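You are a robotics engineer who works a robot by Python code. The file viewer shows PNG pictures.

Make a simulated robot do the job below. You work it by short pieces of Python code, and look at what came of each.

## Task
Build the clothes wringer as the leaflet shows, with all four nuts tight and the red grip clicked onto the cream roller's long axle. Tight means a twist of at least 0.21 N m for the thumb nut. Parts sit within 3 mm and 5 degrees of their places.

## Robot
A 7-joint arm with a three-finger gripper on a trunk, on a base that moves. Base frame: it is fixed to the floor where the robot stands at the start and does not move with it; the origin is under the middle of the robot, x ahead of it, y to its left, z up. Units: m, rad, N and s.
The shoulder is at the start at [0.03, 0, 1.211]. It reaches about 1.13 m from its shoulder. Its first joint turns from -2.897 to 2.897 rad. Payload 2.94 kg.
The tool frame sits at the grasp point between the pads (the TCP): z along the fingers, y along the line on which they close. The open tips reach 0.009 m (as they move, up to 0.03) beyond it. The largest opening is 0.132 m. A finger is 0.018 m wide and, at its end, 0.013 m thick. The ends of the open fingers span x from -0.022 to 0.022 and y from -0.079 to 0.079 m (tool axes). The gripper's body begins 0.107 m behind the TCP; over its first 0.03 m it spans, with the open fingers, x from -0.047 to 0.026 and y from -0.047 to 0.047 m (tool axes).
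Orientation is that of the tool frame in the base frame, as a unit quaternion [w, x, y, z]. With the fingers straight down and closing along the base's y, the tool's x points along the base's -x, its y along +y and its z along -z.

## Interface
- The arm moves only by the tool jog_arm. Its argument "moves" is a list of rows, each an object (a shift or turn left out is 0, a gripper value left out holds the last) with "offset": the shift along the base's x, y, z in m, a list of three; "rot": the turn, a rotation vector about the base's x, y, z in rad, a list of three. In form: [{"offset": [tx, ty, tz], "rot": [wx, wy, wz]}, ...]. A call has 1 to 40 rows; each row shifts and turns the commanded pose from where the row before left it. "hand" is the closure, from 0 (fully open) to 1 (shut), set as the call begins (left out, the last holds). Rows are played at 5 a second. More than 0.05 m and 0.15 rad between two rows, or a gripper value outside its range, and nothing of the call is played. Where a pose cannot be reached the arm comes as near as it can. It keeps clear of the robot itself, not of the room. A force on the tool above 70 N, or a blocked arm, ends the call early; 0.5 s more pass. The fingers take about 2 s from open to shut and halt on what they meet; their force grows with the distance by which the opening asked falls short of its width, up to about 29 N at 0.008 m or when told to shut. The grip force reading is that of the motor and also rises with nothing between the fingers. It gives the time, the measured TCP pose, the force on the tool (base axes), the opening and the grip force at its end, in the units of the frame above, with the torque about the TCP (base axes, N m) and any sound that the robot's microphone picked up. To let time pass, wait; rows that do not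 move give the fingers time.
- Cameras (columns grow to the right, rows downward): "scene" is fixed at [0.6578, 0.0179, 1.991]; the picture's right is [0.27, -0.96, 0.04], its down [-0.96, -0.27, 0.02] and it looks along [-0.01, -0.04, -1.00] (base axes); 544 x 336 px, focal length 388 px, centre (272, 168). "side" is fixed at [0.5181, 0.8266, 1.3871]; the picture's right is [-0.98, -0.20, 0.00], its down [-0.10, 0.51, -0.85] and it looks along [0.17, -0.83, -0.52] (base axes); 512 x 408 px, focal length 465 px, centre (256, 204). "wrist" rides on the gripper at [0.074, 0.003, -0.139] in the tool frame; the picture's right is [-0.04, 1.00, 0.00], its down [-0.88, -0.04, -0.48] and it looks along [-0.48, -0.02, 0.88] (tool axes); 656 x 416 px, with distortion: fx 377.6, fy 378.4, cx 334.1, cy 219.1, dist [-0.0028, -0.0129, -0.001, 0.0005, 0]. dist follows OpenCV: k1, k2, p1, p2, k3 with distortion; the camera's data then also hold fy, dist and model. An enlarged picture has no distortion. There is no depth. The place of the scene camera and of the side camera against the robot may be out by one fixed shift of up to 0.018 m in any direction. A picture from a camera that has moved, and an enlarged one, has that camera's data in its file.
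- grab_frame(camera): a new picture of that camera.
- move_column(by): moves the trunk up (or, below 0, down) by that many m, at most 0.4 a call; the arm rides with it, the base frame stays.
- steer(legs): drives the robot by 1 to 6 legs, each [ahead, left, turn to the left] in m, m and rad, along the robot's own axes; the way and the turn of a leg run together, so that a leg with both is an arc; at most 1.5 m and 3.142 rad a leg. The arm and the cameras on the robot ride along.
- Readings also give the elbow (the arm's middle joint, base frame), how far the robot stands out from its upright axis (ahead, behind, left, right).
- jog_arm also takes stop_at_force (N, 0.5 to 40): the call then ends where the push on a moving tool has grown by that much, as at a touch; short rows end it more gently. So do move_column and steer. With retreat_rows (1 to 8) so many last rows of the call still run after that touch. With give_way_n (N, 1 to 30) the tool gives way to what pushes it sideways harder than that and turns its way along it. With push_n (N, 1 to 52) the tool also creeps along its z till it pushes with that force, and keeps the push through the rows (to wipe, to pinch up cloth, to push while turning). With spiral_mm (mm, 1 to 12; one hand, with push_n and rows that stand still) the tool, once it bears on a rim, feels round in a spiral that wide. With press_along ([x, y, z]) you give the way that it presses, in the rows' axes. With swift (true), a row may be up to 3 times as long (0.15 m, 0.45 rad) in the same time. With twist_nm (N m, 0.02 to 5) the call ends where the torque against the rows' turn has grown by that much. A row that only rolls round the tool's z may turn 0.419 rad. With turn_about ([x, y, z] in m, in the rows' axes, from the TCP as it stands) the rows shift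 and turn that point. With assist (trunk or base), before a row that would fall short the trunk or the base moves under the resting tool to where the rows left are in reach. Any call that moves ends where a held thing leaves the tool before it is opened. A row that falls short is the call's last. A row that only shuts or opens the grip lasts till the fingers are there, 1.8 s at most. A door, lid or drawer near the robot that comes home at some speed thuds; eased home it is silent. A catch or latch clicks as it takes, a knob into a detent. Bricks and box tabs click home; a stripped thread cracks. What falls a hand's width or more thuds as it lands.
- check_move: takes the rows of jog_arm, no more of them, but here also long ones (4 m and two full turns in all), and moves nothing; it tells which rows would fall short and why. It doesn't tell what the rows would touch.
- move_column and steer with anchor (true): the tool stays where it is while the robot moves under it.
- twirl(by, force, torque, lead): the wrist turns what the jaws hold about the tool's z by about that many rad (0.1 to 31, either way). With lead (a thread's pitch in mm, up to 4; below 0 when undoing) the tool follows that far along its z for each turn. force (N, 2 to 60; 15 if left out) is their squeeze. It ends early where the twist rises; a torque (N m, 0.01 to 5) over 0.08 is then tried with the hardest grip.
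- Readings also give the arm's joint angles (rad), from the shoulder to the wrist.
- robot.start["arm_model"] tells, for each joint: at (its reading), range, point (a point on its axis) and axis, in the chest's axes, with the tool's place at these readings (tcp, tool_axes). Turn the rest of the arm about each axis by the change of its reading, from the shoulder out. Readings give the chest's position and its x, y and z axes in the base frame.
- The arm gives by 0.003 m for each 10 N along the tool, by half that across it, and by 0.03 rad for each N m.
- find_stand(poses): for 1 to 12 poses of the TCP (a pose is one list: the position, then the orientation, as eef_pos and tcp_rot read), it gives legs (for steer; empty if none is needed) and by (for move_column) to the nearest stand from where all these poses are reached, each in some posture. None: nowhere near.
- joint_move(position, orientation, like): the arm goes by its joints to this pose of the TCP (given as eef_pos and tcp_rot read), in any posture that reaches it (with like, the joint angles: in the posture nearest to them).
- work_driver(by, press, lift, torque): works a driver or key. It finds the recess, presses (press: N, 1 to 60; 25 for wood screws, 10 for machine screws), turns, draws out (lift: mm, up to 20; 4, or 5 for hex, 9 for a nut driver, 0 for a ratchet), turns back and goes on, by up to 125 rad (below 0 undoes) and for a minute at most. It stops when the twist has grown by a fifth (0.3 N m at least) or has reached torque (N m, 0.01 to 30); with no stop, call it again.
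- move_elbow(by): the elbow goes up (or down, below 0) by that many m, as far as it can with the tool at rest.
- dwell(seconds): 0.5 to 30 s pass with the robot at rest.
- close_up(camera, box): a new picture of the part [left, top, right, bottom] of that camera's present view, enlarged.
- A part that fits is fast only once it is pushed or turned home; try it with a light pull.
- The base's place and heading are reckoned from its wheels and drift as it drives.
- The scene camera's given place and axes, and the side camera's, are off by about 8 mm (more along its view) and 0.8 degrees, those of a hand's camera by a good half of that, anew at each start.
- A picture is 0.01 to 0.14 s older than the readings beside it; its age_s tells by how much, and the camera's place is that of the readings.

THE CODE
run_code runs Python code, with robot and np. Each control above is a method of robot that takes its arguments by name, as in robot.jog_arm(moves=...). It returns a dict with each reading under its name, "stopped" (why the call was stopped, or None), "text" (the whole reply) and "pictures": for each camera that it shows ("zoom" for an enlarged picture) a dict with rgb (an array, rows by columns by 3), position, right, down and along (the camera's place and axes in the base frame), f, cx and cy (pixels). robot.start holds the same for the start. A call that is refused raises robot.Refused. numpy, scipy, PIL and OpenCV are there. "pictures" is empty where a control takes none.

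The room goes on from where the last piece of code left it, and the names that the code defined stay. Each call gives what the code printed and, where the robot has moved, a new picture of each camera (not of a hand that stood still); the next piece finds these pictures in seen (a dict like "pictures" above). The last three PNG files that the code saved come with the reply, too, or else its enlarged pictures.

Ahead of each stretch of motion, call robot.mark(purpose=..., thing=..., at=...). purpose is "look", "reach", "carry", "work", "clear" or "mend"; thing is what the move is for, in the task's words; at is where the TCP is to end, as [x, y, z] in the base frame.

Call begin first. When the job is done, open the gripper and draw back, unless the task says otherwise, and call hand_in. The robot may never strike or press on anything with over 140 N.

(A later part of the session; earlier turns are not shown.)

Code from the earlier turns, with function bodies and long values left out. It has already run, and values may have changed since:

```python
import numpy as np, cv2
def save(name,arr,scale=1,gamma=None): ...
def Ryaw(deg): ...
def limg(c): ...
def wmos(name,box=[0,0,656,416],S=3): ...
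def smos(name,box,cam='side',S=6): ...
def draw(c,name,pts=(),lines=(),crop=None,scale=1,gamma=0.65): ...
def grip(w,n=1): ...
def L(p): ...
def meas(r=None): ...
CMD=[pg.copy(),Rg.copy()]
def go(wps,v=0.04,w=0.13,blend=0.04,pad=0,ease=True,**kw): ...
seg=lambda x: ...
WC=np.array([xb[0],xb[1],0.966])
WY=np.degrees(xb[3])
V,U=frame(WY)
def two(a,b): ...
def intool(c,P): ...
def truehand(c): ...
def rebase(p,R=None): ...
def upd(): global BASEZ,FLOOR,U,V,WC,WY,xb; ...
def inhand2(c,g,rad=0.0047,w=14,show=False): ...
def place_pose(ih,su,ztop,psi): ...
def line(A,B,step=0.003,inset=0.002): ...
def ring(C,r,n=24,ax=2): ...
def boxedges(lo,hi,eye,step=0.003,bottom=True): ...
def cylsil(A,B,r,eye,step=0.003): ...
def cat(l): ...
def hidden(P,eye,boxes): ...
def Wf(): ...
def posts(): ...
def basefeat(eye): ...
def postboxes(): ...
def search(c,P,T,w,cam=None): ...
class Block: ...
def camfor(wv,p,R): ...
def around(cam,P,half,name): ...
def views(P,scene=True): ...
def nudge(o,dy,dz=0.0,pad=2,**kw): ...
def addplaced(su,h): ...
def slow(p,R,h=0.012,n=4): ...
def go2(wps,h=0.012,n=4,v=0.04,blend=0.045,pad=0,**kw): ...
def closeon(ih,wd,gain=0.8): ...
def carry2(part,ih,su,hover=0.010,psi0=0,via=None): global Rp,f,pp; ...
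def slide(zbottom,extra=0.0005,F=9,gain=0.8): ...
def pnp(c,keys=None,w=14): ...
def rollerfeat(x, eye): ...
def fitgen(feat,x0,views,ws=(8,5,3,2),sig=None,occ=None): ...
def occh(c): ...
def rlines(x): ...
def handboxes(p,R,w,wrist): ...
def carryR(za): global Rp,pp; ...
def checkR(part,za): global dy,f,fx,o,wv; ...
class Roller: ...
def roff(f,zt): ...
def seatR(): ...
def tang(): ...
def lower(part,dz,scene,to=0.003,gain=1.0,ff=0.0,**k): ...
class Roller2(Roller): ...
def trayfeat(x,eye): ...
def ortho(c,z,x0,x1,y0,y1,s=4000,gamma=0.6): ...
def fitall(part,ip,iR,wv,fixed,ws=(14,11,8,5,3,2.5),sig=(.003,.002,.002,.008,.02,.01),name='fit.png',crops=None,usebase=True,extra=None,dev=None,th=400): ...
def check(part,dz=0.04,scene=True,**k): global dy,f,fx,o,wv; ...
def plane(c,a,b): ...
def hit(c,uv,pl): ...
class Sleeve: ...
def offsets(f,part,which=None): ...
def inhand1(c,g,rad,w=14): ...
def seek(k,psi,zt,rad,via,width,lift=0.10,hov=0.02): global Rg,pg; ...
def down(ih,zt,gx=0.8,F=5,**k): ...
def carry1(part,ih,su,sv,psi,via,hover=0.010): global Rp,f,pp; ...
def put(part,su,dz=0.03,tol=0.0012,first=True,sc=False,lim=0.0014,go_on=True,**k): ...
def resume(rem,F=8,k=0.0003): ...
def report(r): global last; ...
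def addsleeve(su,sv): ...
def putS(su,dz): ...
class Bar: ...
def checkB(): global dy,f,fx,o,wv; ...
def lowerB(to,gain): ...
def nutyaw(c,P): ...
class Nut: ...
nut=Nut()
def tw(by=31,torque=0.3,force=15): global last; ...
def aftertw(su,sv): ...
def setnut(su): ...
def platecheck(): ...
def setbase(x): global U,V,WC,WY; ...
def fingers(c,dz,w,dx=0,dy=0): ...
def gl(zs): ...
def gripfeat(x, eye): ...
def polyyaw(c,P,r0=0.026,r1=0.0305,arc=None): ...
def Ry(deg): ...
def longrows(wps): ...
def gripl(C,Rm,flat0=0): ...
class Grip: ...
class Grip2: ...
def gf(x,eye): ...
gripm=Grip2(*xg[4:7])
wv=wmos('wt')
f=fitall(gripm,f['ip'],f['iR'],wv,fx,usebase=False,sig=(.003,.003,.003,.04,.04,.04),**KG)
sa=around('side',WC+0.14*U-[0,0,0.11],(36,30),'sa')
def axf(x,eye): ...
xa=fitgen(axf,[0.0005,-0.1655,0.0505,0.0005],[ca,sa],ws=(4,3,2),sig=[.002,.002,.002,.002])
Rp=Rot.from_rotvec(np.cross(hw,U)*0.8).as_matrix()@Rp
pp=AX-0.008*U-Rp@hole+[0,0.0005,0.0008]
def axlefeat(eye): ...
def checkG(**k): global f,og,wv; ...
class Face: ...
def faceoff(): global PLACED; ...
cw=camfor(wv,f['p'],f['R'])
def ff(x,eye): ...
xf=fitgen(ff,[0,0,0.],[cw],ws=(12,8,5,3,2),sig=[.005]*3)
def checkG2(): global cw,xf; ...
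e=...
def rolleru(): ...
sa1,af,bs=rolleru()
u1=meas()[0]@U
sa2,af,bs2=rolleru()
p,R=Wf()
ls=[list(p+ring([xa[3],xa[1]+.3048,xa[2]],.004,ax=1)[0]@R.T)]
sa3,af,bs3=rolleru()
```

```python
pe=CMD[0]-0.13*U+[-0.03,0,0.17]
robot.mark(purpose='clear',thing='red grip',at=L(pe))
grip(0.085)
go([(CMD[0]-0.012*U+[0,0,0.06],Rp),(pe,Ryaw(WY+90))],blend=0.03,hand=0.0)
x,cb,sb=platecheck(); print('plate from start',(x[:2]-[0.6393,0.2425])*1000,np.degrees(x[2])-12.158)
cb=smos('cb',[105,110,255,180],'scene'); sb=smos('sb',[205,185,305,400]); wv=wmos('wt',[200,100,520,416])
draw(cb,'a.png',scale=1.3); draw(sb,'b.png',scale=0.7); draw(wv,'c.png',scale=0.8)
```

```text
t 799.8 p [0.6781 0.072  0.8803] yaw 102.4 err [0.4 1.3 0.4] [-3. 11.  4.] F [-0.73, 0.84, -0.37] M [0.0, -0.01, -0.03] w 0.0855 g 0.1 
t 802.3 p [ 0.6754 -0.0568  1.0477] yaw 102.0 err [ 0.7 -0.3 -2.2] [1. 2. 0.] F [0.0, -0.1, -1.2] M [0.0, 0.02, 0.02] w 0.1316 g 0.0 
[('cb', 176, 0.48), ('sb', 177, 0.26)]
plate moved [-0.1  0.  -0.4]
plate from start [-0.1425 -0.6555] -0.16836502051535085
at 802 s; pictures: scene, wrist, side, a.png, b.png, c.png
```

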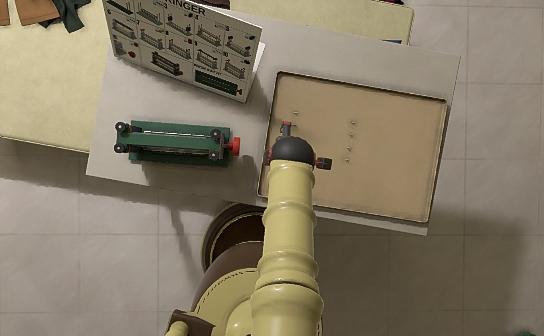

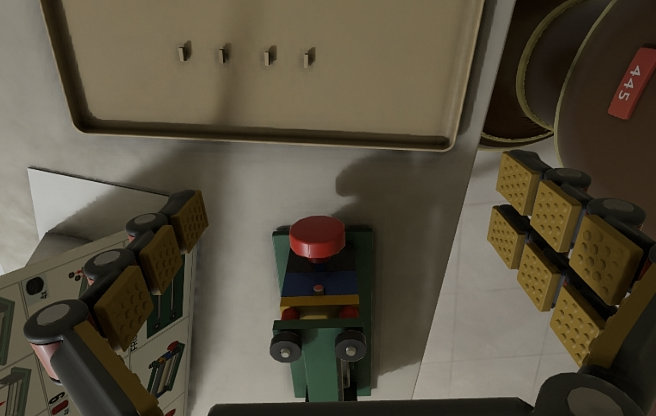

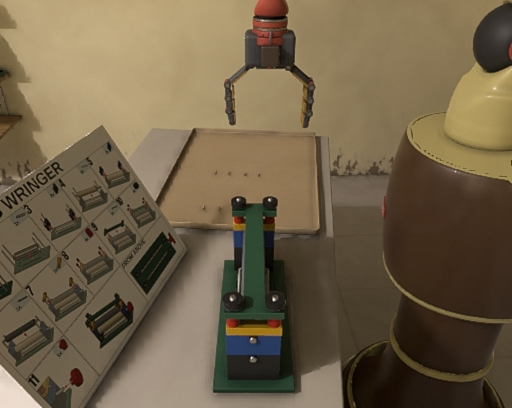

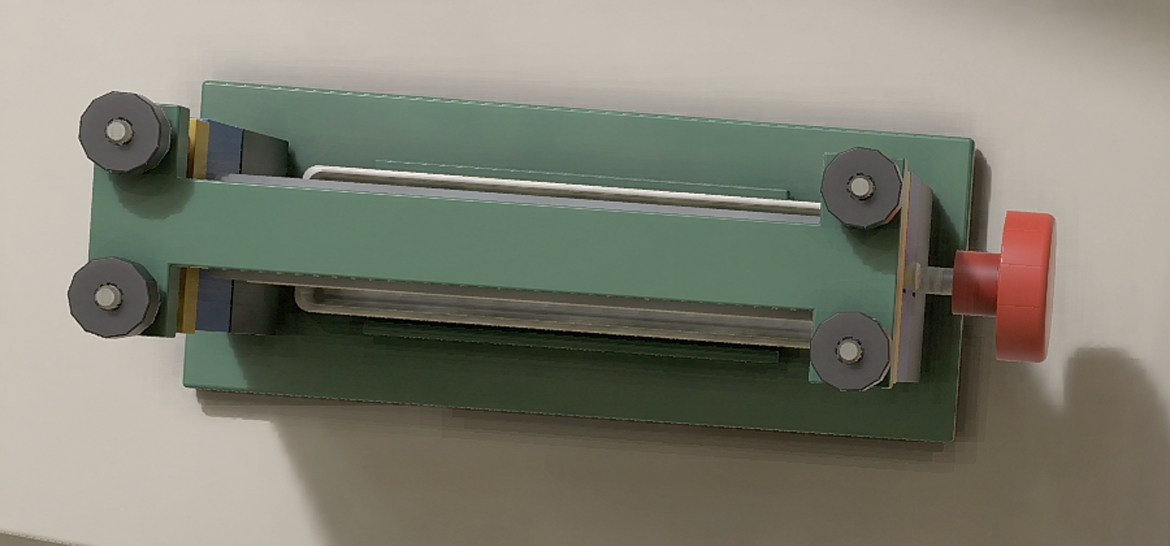

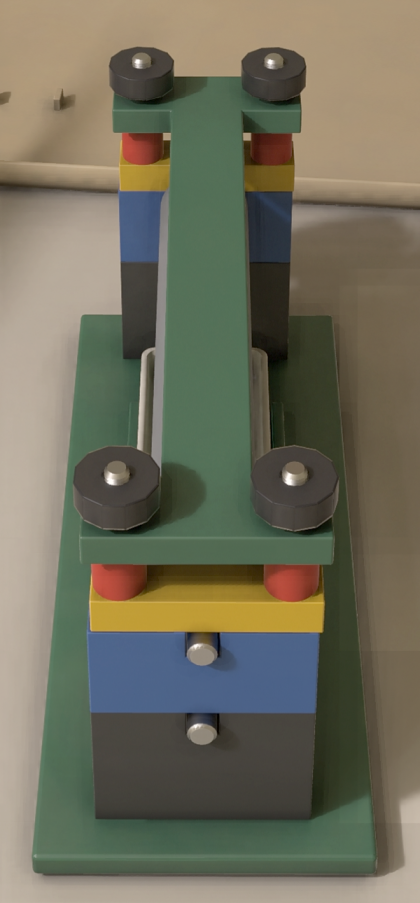

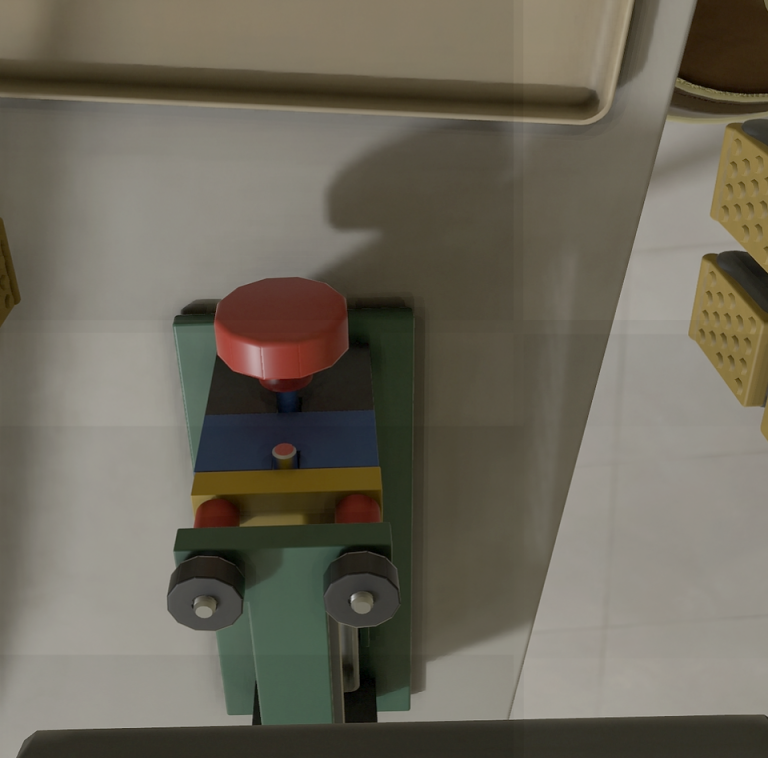

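```python
setbase(x); p,R=Wf(); out=[]
for q in posts():
    def nf(y,eye):
        P,T=nut.feat(R.T@(eye-p)-q-[0,0,.1555]); k=np.linalg.norm(P[:,:2],axis=1)>.01; return [(p+(P[k]+q+[y[0],y[1],y[2]])@R.T,T[k]@R.T)]
    y=fitgen(nf,[0,0,0.1555],[cb,sb],ws=(4,3,2),sig=[.002]*3); out.append((y*1000).round(1))
print('nuts v,u,top z',out)
def gf2(y,eye):
    Q=R@np.array([[1,0,0],[0,0,1],[0,-1,0.]]); C=p+R@y; P,T=gripm.feat(Q.T@(eye-C)); return [(C+P@Q.T,T@Q.T)]
y=fitgen(gf2,[0.0013,-0.1755,0.0506],[cb],ws=(5,3,2),sig=[.003,.003,.0002]); print('grip hub face u mm',(y[1]+.0267)*1000,'v',y[0]*1000)
save('a.png',np.zeros((8,8,3),np.uint8))
```

```text
[('cb', 53, 0.23), ('sb', 53, 0.45)]
[('cb', 53, 0.32), ('sb', 54, 0.72)]
[('cb', 53, 0.49), ('sb', 53, 0.27)]
[('cb', 53, 0.62), ('sb', 53, 0.3)]
nuts v,u,top z [array([ -0.1,   0.8, 155.2]), array([  0. ,   0.7, 155.4]), array([  0.1,   1.6, 155.8]), array([  0.2,   1.5, 155.8])]
[('cb', 175, 0.35)]
grip hub face u mm -149.12049835983427 v 1.4567316878259693
at 802 s; pictures: a.png
```

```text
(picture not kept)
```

Request:
hand_in()

```text
Handed in.
```

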